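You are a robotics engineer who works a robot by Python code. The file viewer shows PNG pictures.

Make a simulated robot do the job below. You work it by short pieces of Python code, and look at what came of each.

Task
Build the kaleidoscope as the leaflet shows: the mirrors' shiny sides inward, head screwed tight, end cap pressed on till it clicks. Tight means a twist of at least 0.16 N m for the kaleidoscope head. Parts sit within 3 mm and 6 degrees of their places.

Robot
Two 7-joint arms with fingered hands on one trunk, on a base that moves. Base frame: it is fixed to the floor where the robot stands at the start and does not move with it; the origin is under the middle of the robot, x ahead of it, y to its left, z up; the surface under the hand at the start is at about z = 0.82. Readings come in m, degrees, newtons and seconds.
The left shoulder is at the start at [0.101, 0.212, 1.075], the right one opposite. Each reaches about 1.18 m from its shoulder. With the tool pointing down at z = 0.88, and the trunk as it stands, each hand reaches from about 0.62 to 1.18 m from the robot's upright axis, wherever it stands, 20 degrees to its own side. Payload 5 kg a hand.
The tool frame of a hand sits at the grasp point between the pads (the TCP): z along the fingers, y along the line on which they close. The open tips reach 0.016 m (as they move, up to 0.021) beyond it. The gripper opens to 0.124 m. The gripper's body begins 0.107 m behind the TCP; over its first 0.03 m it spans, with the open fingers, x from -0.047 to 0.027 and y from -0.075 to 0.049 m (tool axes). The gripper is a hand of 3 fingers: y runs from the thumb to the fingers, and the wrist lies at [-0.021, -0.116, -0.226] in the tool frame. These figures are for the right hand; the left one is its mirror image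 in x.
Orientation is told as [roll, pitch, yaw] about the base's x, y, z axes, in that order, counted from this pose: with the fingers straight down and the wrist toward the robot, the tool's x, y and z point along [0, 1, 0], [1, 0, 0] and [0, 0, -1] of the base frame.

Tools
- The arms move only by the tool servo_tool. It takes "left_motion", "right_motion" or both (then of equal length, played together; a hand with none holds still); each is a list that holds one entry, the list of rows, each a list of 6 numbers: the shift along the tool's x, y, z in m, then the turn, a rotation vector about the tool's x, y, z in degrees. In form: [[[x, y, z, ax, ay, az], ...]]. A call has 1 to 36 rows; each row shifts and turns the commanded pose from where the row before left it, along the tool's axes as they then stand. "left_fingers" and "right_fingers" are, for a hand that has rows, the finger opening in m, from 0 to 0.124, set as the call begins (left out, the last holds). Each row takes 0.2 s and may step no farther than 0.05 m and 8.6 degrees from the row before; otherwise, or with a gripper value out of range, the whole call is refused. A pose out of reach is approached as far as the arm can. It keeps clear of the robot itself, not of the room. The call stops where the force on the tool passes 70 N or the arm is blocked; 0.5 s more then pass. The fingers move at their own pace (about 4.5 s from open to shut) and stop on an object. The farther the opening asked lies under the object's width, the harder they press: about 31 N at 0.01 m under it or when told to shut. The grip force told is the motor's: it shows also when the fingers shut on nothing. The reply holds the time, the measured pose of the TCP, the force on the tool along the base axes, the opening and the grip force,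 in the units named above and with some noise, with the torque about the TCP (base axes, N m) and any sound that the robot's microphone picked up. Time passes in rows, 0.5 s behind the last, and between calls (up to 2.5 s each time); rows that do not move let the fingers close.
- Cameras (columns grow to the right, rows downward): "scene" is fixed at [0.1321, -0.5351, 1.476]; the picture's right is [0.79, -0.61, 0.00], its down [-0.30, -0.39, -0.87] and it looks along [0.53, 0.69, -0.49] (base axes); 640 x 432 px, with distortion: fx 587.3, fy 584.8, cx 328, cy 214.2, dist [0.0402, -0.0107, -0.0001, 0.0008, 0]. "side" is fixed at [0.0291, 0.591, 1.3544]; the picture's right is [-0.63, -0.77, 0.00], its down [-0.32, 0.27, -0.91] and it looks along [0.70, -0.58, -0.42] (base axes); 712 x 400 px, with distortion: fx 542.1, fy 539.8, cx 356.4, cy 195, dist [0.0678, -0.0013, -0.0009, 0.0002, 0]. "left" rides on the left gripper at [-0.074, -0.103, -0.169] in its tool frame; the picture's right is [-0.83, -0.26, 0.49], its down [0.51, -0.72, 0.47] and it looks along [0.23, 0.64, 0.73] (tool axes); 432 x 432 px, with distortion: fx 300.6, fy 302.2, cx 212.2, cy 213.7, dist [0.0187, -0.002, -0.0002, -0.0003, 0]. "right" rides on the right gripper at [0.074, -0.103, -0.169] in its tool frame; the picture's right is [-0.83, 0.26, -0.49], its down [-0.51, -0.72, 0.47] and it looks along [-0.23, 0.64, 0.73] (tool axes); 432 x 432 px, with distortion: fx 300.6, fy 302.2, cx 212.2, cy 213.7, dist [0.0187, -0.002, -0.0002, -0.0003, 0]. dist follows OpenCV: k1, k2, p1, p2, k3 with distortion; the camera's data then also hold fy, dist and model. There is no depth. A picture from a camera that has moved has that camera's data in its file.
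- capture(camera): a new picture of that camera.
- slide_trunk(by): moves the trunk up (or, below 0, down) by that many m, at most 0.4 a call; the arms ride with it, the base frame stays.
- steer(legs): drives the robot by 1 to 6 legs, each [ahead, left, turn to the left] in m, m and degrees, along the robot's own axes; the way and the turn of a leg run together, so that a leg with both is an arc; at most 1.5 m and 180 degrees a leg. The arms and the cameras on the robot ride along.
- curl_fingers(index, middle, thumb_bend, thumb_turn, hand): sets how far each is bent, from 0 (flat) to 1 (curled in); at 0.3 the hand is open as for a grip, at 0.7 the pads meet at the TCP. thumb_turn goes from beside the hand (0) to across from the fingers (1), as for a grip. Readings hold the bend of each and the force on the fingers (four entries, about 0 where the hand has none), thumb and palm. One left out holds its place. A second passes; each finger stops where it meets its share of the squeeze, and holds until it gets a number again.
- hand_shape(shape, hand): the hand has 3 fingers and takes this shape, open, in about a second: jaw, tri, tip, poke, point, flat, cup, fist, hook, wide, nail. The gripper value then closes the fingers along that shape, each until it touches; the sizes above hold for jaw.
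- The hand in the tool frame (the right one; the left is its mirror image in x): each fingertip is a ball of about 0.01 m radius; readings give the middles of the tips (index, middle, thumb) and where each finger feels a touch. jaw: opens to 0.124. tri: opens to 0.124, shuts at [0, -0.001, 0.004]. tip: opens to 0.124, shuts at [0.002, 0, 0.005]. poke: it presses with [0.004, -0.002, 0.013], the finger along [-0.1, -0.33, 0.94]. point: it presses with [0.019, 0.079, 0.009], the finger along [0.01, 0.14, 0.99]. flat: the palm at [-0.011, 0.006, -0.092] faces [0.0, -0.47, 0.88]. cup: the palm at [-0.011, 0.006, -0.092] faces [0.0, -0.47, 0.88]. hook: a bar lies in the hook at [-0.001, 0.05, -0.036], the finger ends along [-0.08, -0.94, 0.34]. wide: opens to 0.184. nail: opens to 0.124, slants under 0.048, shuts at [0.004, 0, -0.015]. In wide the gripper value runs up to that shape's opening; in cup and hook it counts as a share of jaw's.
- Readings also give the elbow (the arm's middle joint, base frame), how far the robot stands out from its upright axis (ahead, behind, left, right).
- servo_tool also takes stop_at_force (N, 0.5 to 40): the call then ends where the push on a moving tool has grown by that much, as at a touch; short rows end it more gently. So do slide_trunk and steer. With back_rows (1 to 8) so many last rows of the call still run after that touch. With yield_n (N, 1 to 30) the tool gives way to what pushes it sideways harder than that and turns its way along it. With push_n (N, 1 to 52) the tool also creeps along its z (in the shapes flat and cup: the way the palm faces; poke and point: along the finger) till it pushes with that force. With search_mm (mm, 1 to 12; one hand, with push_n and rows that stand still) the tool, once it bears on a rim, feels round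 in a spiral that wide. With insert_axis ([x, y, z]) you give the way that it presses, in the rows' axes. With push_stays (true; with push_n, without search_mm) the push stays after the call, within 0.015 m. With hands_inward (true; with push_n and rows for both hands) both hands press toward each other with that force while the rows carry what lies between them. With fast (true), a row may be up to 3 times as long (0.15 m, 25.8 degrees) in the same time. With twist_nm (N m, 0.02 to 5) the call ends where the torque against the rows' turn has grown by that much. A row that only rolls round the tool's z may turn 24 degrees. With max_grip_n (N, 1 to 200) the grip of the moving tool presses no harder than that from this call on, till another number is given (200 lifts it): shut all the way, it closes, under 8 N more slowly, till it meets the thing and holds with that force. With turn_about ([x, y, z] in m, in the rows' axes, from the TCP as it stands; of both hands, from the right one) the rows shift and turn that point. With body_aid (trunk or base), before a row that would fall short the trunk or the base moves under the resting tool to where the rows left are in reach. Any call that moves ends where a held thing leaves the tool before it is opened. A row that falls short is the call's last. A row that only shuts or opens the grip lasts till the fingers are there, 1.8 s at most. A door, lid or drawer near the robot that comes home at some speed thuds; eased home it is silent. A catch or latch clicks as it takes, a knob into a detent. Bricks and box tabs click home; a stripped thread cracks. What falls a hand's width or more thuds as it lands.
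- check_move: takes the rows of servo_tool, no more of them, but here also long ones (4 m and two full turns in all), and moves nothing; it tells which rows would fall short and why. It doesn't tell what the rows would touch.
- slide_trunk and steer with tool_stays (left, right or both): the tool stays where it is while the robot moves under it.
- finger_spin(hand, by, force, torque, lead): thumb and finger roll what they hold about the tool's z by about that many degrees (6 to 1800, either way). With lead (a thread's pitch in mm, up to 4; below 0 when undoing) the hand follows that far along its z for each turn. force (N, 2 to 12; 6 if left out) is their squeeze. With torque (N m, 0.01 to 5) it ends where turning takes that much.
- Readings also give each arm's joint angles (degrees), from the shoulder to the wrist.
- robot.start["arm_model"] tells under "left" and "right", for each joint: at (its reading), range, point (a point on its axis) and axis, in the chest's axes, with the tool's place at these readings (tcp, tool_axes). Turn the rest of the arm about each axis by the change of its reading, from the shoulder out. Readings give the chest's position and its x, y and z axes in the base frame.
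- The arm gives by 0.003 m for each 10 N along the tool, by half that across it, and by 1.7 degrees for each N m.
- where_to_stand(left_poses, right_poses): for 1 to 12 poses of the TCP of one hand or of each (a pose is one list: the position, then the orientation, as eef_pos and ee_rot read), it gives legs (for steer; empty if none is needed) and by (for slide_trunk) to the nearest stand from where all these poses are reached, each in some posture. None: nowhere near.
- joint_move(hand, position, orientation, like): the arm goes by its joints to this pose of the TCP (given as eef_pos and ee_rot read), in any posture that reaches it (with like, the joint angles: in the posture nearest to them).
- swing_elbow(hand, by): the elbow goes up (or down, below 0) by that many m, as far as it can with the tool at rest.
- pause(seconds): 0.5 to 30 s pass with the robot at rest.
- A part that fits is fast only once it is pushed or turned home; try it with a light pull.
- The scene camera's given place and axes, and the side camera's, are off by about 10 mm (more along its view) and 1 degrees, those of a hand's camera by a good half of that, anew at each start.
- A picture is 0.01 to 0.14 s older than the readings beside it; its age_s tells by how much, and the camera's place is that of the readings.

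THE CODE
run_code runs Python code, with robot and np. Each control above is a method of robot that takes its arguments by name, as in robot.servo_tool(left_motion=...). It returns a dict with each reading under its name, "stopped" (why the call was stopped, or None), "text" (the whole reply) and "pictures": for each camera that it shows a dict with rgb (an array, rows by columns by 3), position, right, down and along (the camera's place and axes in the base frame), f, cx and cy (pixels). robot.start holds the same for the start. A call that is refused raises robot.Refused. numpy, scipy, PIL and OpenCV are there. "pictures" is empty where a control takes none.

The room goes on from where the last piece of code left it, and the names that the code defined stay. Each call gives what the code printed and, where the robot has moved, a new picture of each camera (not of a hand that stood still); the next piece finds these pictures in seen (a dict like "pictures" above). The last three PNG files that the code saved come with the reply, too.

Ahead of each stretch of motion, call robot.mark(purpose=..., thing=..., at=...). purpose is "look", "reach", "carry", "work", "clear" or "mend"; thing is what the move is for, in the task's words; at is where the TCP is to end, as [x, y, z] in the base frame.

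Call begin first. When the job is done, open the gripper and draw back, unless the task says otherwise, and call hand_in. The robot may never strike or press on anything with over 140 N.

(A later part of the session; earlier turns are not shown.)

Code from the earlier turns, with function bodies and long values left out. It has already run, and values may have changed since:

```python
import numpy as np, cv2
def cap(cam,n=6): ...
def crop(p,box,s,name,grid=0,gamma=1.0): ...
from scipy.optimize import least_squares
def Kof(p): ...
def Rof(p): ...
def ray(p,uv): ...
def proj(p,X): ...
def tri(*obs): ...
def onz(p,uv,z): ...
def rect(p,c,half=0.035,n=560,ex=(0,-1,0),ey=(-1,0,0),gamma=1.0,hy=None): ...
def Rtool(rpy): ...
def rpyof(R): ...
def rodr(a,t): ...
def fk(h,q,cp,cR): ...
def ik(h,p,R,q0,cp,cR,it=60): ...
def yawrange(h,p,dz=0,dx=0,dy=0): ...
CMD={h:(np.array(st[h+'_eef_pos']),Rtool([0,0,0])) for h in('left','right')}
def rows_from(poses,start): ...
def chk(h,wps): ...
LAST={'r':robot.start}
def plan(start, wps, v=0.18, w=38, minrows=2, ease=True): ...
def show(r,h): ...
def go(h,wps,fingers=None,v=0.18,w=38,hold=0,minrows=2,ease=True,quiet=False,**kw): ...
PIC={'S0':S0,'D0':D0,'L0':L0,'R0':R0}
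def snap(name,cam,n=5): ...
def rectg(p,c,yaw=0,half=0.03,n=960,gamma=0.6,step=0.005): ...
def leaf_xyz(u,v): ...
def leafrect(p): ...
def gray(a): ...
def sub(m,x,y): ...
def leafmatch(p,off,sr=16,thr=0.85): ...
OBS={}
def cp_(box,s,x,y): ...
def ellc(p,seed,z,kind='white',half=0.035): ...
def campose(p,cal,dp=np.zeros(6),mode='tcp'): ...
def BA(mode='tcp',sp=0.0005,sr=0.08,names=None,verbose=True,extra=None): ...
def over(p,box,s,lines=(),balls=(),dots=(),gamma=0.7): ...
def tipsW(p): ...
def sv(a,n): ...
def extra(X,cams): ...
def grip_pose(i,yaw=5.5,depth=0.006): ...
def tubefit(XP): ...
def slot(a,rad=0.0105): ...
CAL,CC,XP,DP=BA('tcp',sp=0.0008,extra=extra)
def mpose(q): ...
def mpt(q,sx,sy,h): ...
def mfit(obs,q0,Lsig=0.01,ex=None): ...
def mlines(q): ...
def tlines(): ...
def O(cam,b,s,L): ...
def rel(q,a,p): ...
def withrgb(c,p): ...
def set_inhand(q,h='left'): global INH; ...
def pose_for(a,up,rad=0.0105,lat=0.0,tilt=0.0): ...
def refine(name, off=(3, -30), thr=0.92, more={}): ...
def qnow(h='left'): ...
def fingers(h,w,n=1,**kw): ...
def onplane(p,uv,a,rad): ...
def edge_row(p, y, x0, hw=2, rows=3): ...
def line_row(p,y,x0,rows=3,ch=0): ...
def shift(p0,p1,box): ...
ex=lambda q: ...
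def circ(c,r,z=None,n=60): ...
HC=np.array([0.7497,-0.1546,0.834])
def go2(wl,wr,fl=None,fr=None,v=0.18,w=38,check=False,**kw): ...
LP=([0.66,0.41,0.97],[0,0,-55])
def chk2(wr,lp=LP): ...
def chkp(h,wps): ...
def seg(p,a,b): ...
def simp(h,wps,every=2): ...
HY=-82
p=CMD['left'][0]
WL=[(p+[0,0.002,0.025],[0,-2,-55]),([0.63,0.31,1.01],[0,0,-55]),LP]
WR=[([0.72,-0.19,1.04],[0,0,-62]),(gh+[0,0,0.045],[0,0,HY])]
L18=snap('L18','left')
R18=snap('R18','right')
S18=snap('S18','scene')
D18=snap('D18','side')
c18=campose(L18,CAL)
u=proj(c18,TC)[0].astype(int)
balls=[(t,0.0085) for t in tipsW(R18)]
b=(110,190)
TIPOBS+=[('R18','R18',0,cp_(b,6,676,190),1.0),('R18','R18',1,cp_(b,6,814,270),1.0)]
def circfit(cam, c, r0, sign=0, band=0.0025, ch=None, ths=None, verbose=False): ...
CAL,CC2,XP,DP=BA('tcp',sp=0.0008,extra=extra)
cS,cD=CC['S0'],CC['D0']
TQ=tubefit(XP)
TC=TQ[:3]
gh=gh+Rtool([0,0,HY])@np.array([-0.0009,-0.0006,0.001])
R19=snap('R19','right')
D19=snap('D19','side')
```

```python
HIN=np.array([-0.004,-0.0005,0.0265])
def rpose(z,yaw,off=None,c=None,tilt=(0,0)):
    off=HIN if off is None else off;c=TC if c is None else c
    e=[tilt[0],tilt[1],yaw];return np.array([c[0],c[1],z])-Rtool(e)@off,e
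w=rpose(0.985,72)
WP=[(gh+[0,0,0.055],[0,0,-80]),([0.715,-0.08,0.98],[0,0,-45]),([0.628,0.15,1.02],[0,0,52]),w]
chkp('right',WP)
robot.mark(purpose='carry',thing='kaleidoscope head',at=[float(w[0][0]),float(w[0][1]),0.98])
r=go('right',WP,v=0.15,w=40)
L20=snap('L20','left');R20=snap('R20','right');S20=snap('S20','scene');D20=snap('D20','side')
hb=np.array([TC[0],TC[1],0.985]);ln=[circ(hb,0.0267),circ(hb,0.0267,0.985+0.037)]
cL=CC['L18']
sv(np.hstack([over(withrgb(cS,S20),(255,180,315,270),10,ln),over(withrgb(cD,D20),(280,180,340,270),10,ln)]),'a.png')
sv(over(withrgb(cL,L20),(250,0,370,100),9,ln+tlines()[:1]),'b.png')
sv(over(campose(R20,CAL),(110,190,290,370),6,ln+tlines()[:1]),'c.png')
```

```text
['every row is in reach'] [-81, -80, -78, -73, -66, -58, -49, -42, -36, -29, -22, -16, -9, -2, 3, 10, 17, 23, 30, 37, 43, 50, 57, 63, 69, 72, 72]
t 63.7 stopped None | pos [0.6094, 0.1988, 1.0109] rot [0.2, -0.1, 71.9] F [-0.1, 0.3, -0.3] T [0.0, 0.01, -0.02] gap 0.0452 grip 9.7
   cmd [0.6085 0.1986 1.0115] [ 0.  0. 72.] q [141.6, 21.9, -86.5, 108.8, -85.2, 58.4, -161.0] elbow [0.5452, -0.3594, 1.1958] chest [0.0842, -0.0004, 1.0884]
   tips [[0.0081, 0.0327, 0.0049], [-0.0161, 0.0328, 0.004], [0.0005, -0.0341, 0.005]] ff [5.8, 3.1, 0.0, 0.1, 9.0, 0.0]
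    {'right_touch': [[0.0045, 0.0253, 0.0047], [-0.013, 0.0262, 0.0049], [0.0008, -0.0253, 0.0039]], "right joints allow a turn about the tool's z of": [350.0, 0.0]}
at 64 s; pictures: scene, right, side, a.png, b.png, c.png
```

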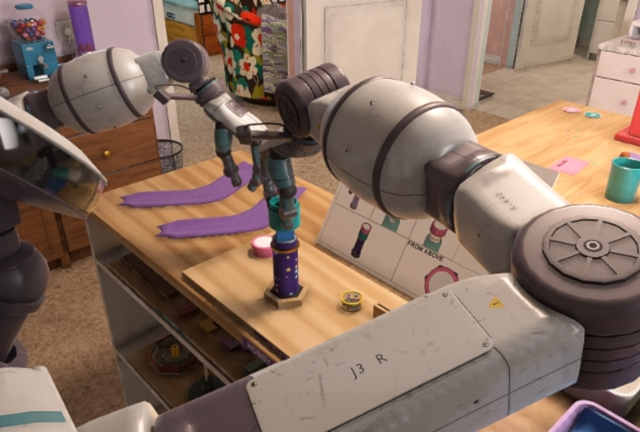

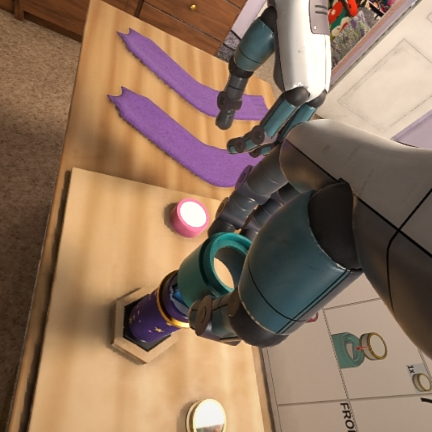

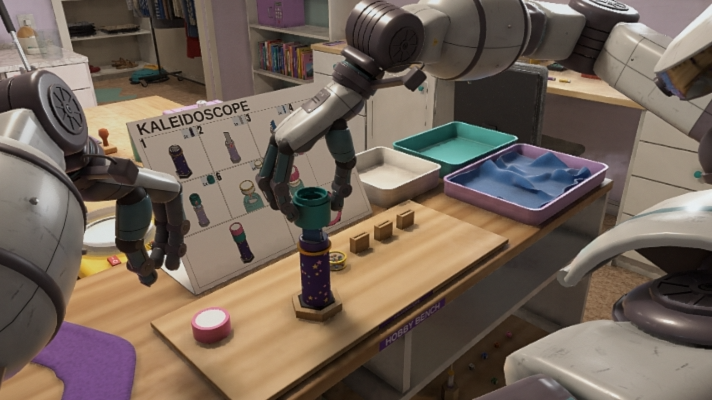

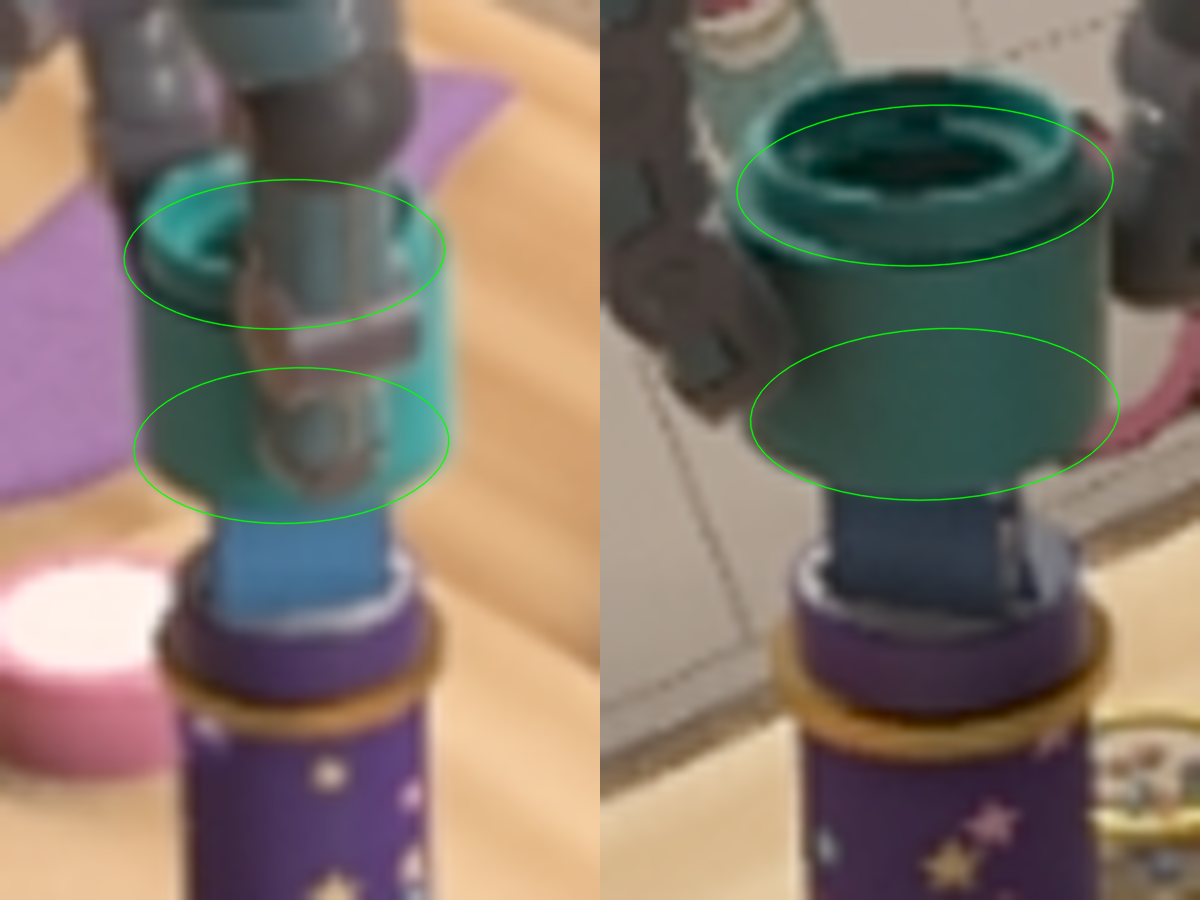

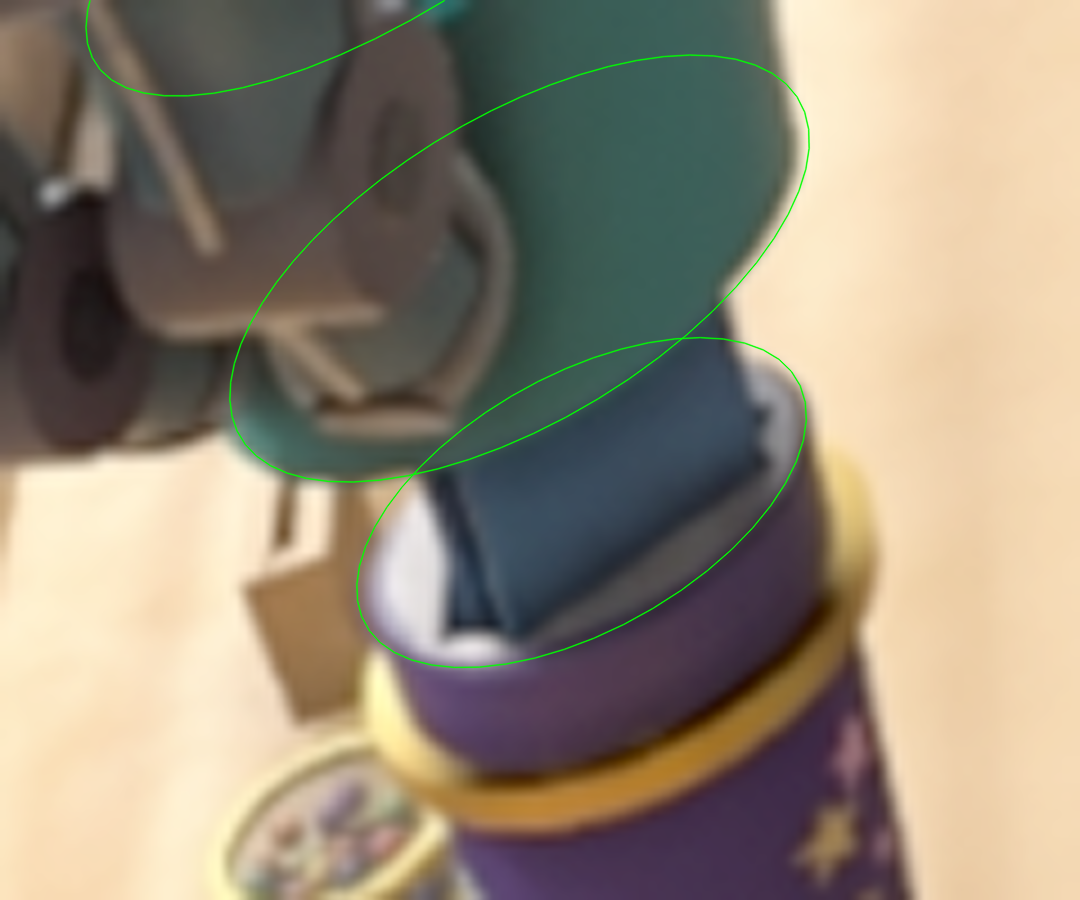

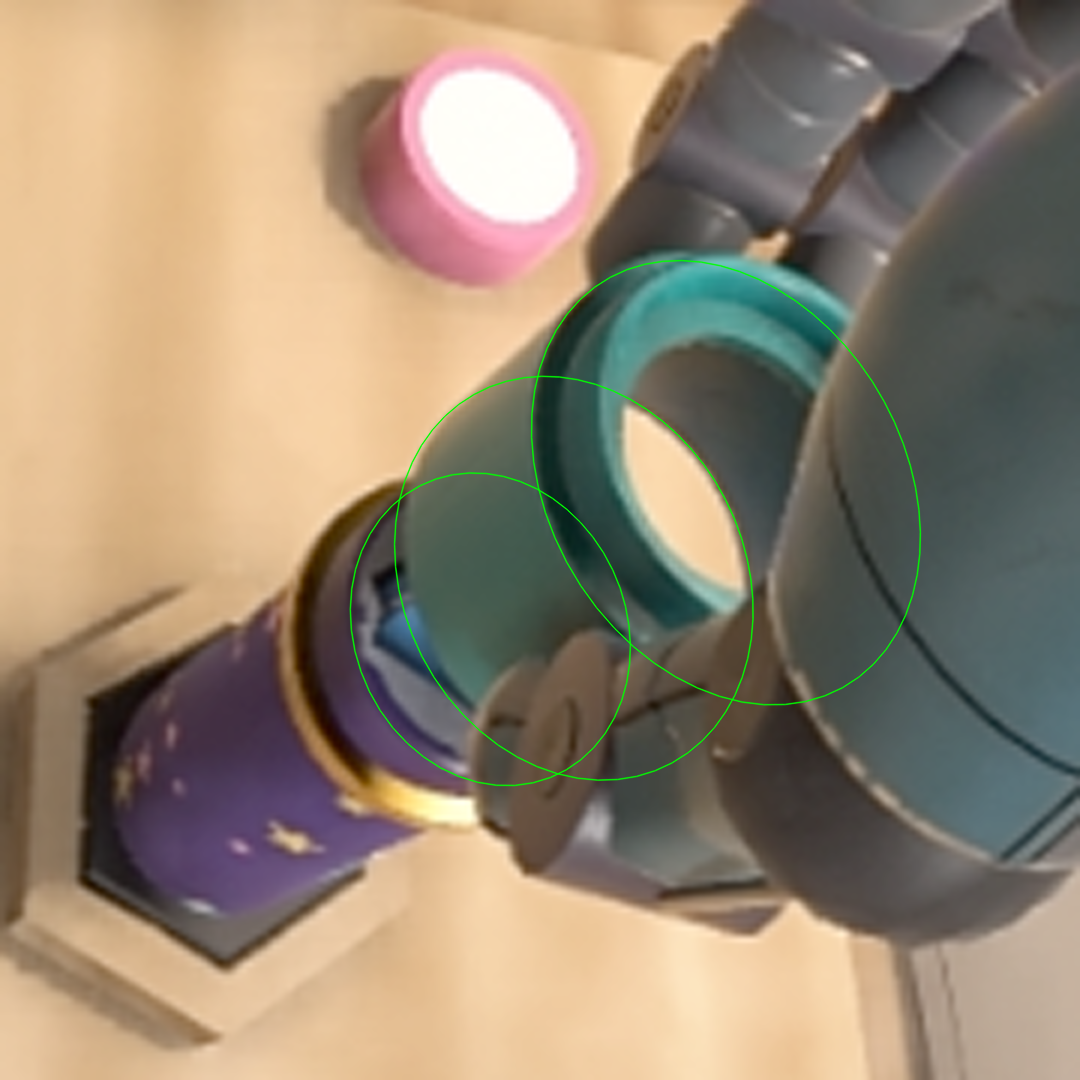

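```python
HIN=np.array([-0.0046,-0.0003,0.0258]);CR=TC+np.array([-0.0011,-0.0002,0])
r=go('right',[rpose(0.972,72,c=CR),rpose(0.944,72,c=CR)],v=0.018,stop_at_force=3.0)
def views(tag,ln=()):
    global L_,R_,S_,D_
    L_=snap('L'+tag,'left');R_=snap('R'+tag,'right');S_=snap('S'+tag,'scene');D_=snap('D'+tag,'side')
    sv(np.hstack([over(withrgb(cS,S_),(250,190,320,315),8,ln),over(withrgb(cD,D_),(280,195,350,320),8,ln)]),'a.png')
    sv(over(withrgb(cL,L_),(250,0,390,180),6,ln),'b.png')
    sv(over(campose(R_,CAL),(110,190,290,390),5),'c.png')
views('21');print('head bottom z',r['right_eef_pos'][2]-0.0253)
```

```text
t 66.6 stopped stopped in row 12 (right hand): the force on the tool changed by as much as was asked; the commanded pose now lies on the row's line, as far along as the tool got | pos [0.6078, 0.1985, 0.9777] rot [0.0, -0.3, 71.8] F [1.2, 0.5, 1.8] T [0.05, -0.03, 0.02] gap 0.0457 grip 9.8
   cmd [0.6078 0.1985 0.9777] [ 0.  -0.3 71.8] q [139.4, 22.2, -87.9, 110.5, -88.7, 56.9, -159.6] elbow [0.5446, -0.3556, 1.1766] chest [0.0841, -0.0004, 1.0884]
   tips [[0.0081, 0.0327, 0.0049], [-0.0151, 0.0327, 0.0053], [0.0006, -0.0336, 0.0027]] ff [6.2, 3.5, 0.0, 0.0, 9.0, 0.0]
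    {'right_touch': [[0.0053, 0.025, 0.0048], [-0.0121, 0.0254, 0.0052], [0.0002, -0.0263, 0.0029]], "right joints allow a turn about the tool's z of": [350.0, 0.0], 'stopped in row 12 (right hand)': "the force on the tool changed by as much as was asked; the commanded pose now lies on the row's line, as far along as the tool got"}
head bottom z 0.9524
at 67 s; pictures: scene, right, side, a.png, b.png, c.png
```

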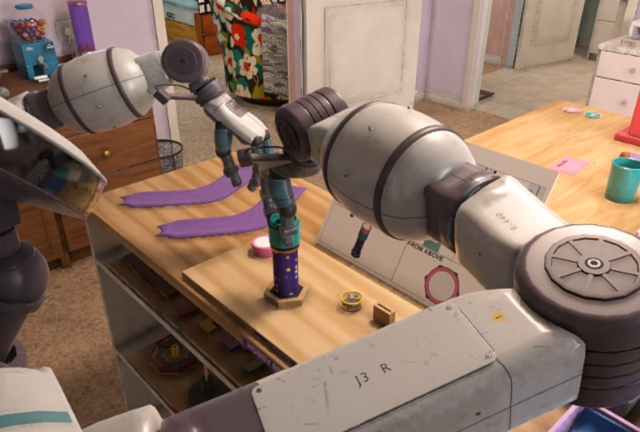

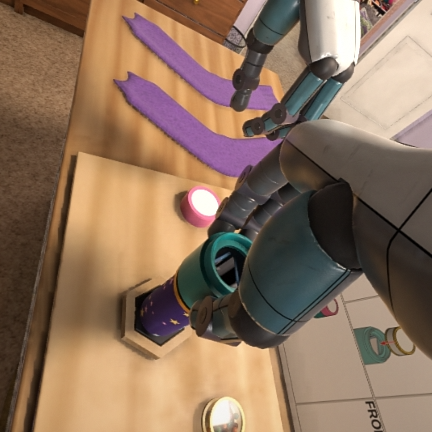

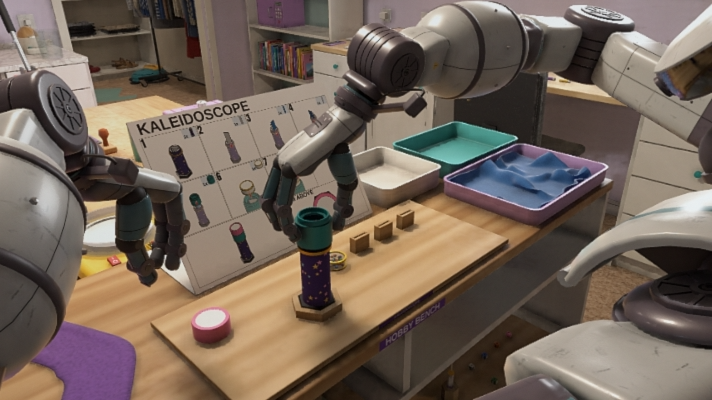

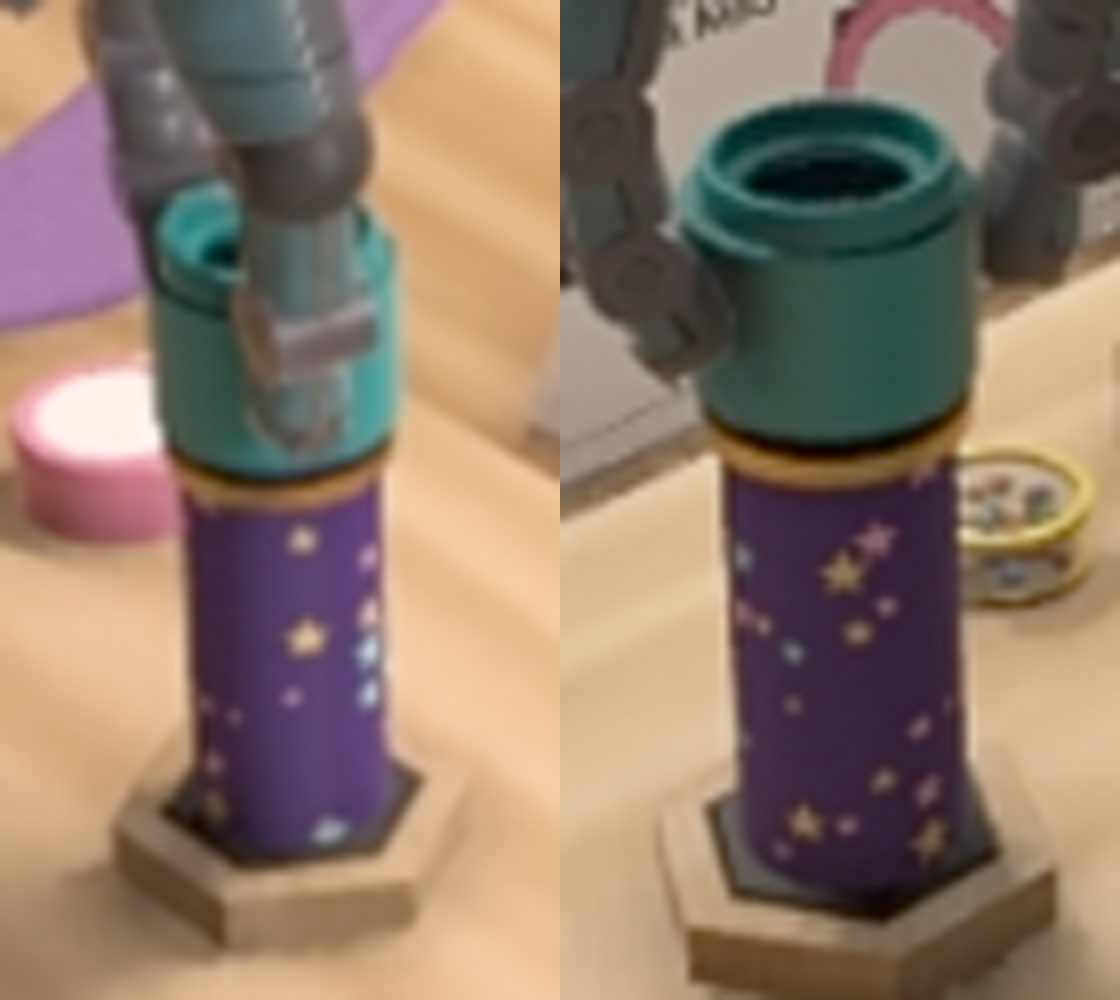

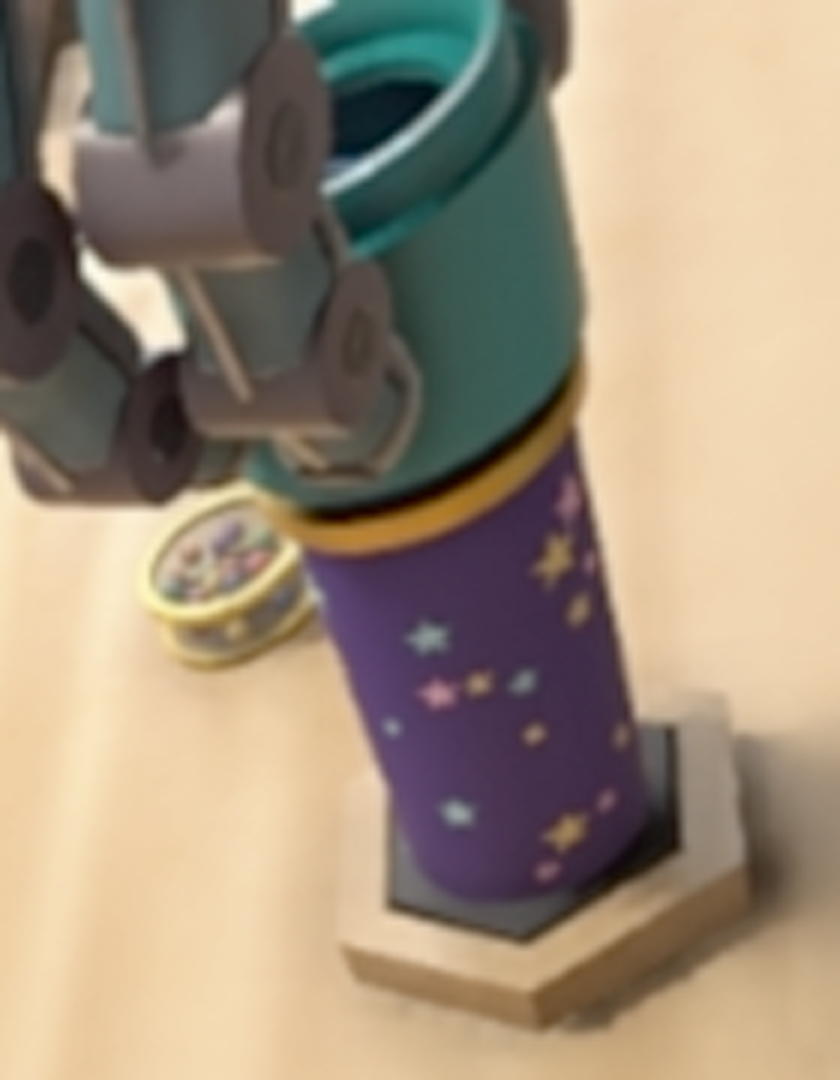

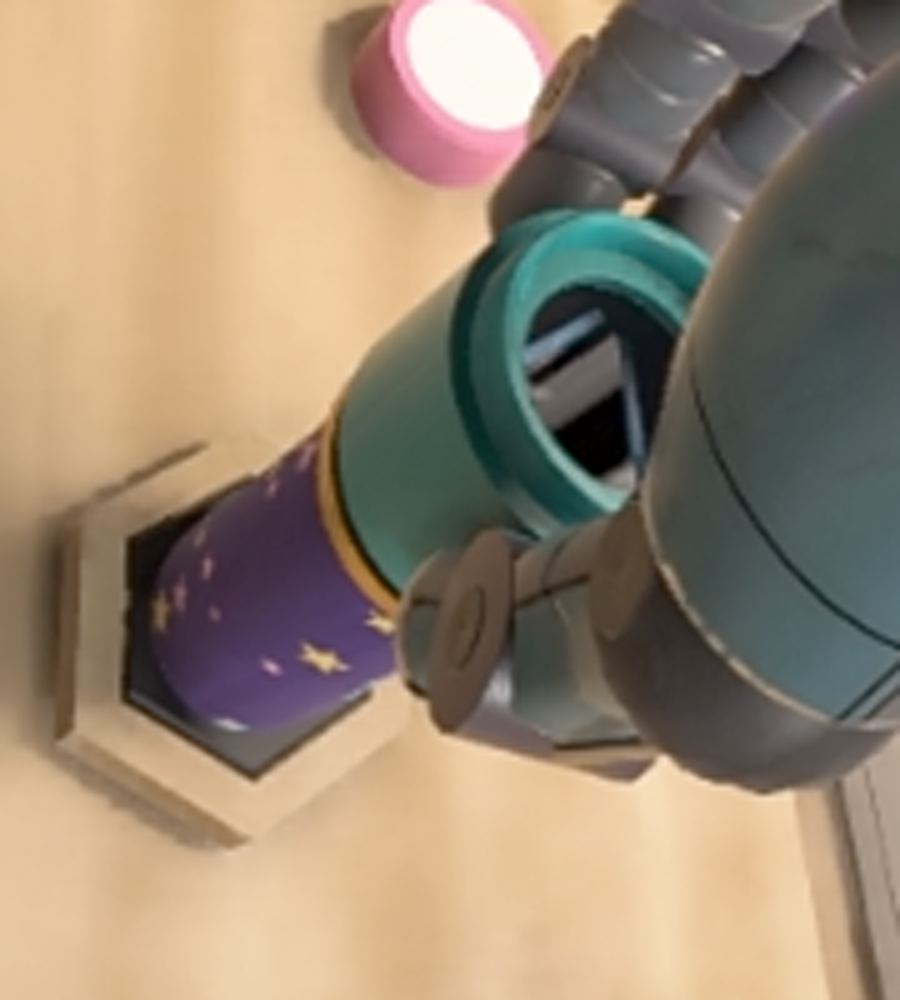

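```python
AX=[-0.0046,-0.0003,0.0]
chkp('right',[rpose(0.952,-110,c=CR)])
def turn(steps,**kw):
    rows=[[0,0,0,0,0,float(s)] for s in steps]
    r=robot.servo_tool(right_motion=[rows],turn_about=AX,**kw);LAST['r']=r
    CMD['right']=(np.array(r['right_eef_pos']),Rtool(r['right_ee_rot']));show(r,'right')
    print('axis now',CMD['right'][0]+CMD['right'][1]@AX-TC);return r
robot.mark(purpose='work',thing='kaleidoscope head',at=[0.616,0.195,0.976])
r=turn([4,7]+[8.4]*19+[7,4],push_n=3,twist_nm=0.18)
views('22')
```

```text
['right hand would fall short: row 3, 4, 5, 6, 7, 8, 9, 10, 11, 12, 13, 14, 15, 16, 17, 18, 19, 20, 21, 22, 23, 24 (row 3: joint 7 at its end (1 is at the shoulder); short by 0.001 m and 8.0 degrees; another posture of the arm reaches the last pose; with body_aid the robot looks for a place from which the rows are in reach)'] [74, 81, 89, 97, 105, 113, 121, 129, 137, 144, 152, 160, 168, 176, -175, -167, -159, -151, -143, -135, -127, -119, -113, -109, -109]
t 71.6 stopped None | pos [0.6151, 0.1938, 0.9768] rot [0.4, 0.0, -109.8] F [2.0, 2.2, 2.2] T [0.04, 0.01, -0.01] gap 0.0457 grip 10.0
   cmd [0.6151 0.1938 0.9768] [   0.4   -0.  -109.8] q [151.4, -7.5, -103.5, 78.9, -55.4, 116.1, 11.8] elbow [0.5317, -0.1154, 1.2648] chest [0.0841, -0.0005, 1.0884]
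   tips [[0.0081, 0.0327, 0.0049], [-0.0151, 0.0327, 0.0053], [0.0006, -0.0336, 0.0027]] ff [5.9, 2.7, 0.0, 0.0, 9.9, 0.0]
    {'right_touch': [[0.0056, 0.0247, 0.0048], [-0.0121, 0.0268, 0.0047], [0.0003, -0.0259, 0.0035]], "right joints allow a turn about the tool's z of": [160.0, -190.0]}
axis now [-0.0012 -0.0012  0.0172]
at 72 s; pictures: scene, right, side, a.png, b.png, c.png
```

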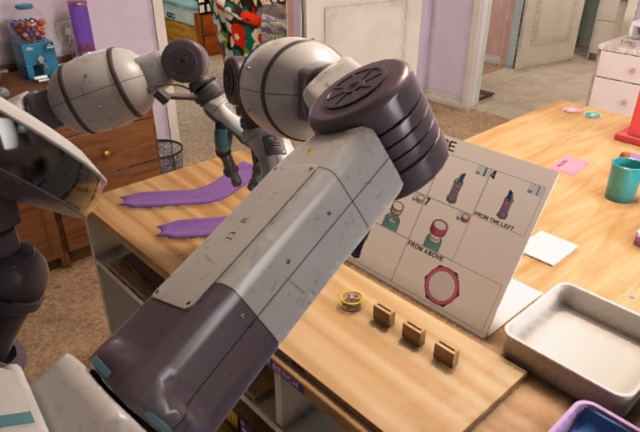

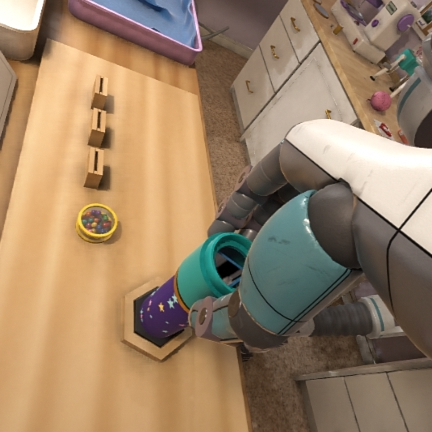

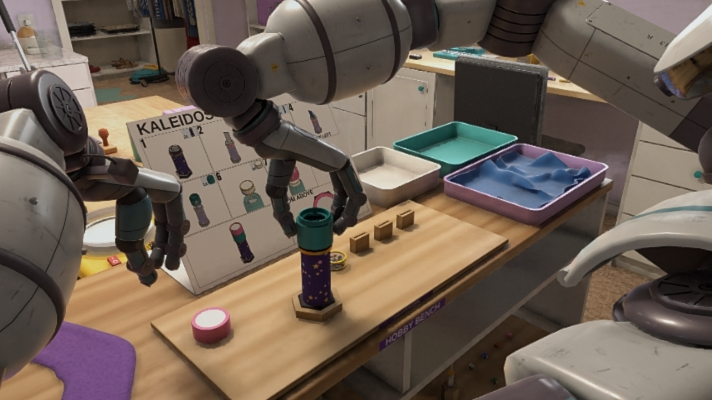

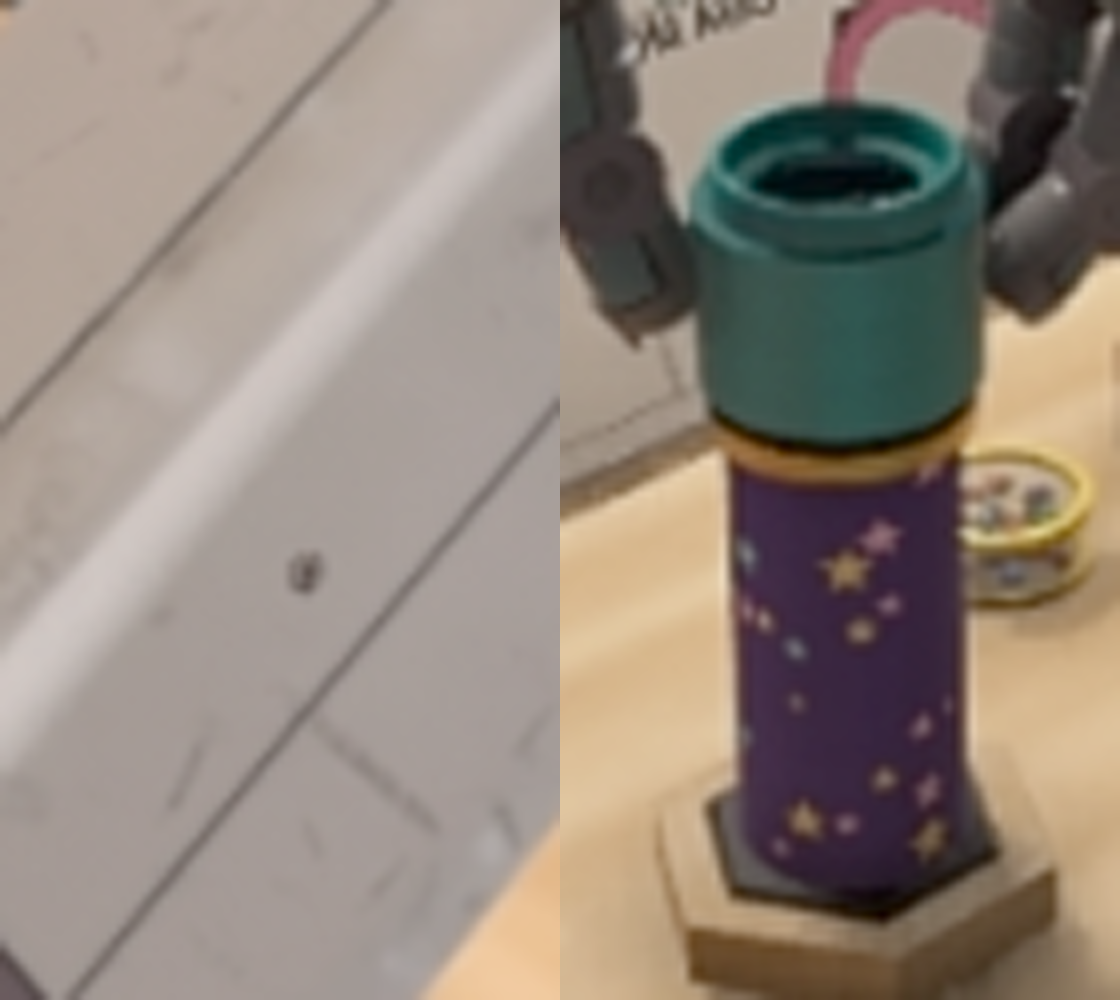

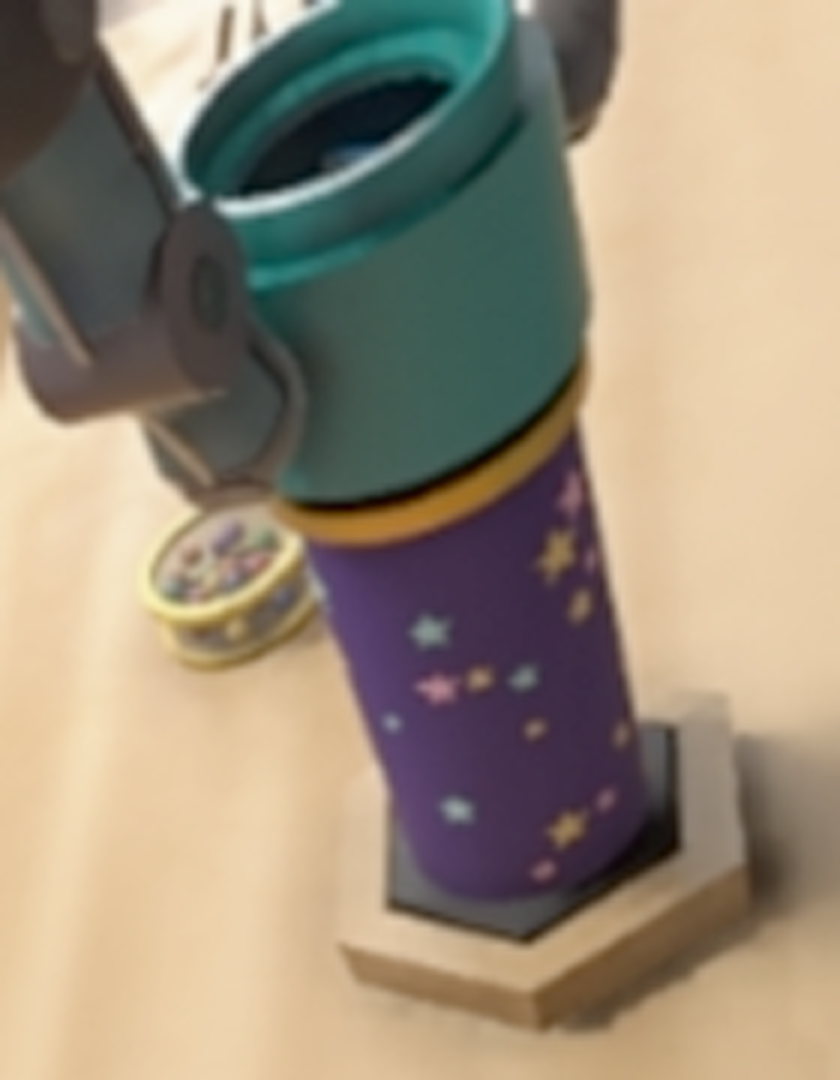

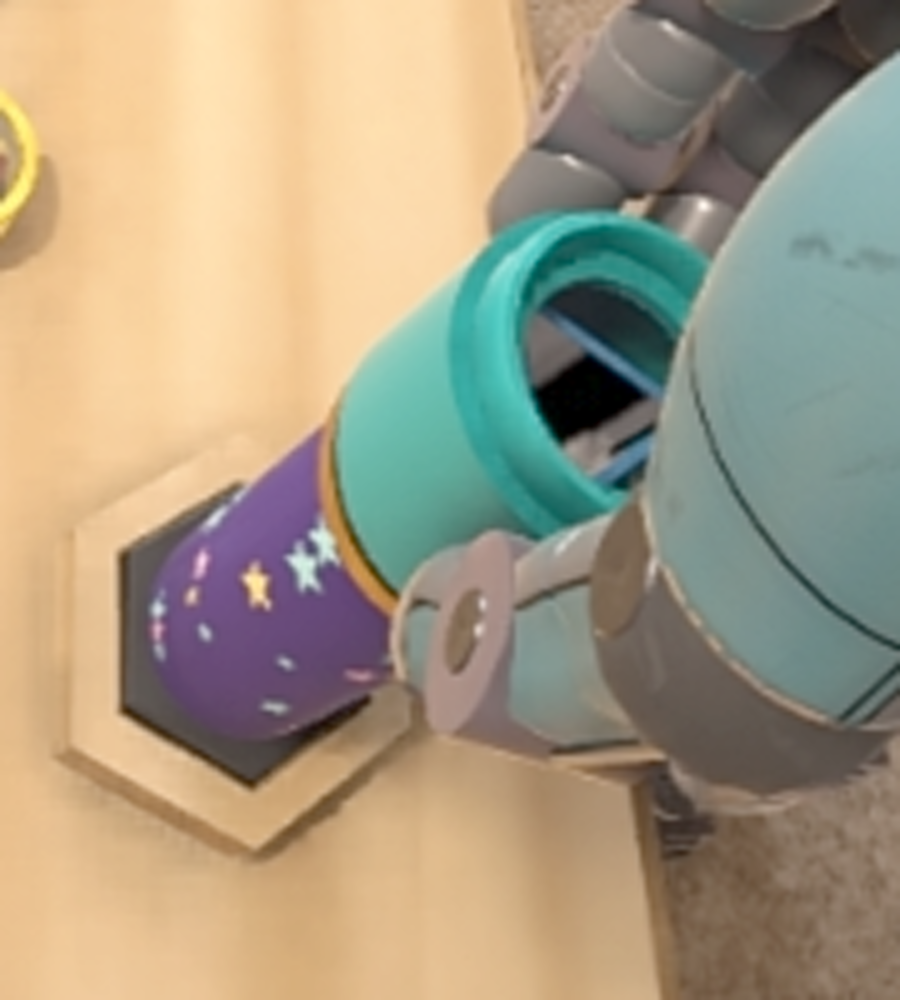

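```python
def rewind(total,shift_base=(0,0,0),open_=0.066):
    n=int(np.ceil((total-22)/8.4));steps=[4,7]+[(total-22)/n]*n+[7,4]
    d=CMD['right'][1].T@np.array(shift_base)
    rows=[[0.]*6]+[[0,0,0,0,0,-float(s)] for s in steps];rows[1][:3]=map(float,d)
    r=robot.servo_tool(right_motion=[rows],turn_about=AX,right_fingers=open_,stop_at_force=None) if False else robot.servo_tool(right_motion=[rows],turn_about=AX,right_fingers=open_)
    LAST['r']=r;CMD['right']=(np.array(r['right_eef_pos']),Rtool(r['right_ee_rot']));show(r,'right');print('axis now',CMD['right'][0]+CMD['right'][1]@AX-TC);return r
r=fingers('right',0.066)
r=rewind(181.6,(0.0007,0.0006,0.0005))
views('23')
```

```text
t 73.1 stopped None | pos [0.615, 0.1949, 0.9762] rot [0.2, -0.1, -109.7] F [0.8, -0.2, -0.2] T [-0.02, 0.03, 0.01] gap 0.0661 grip 0.1
   cmd [0.6151 0.1938 0.9768] [   0.4   -0.  -109.8] q [152.2, -7.7, -104.6, 78.9, -54.6, 115.2, 11.0] elbow [0.5328, -0.1144, 1.2678] chest [0.0856, -0.0007, 1.088]
   tips [[0.009, 0.0429, 0.005], [-0.0151, 0.0428, 0.0049], [-0.0002, -0.0443, 0.0036]] ff [0.0, 0.0, 0.0, 0.1, 0.0, 0.1]
    {'left_mean force': [-0.06, 0.03, -0.18], 'right_mean force': [0.5, 0.32, 1.26], "right joints allow a turn about the tool's z of": [160.0, -190.0]}
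t 78.4 stopped None | pos [0.6057, 0.199, 0.9766] rot [-0.1, 0.1, 72.0] F [-0.7, 0.6, -0.3] T [0.02, 0.01, 0.01] gap 0.0661 grip 0.0
   cmd [0.6057 0.199  0.9766] [-0.1  0.1 72. ] q [140.0, 22.0, -88.7, 110.4, -88.4, 56.3, -159.8] elbow [0.5443, -0.3572, 1.1815] chest [0.0846, -0.0009, 1.0877]
   tips [[0.0073, 0.0428, 0.0051], [-0.0151, 0.0428, 0.0049], [-0.0002, -0.0443, 0.0036]] ff [0.1, 0.0, 0.0, 0.0, 0.0, 0.0]
    {"right joints allow a turn about the tool's z of": [350.0, 0.0]}
axis now [-0.0021  0.0004  0.0171]
at 78 s; pictures: scene, right, side, a.png, b.png, c.png
```

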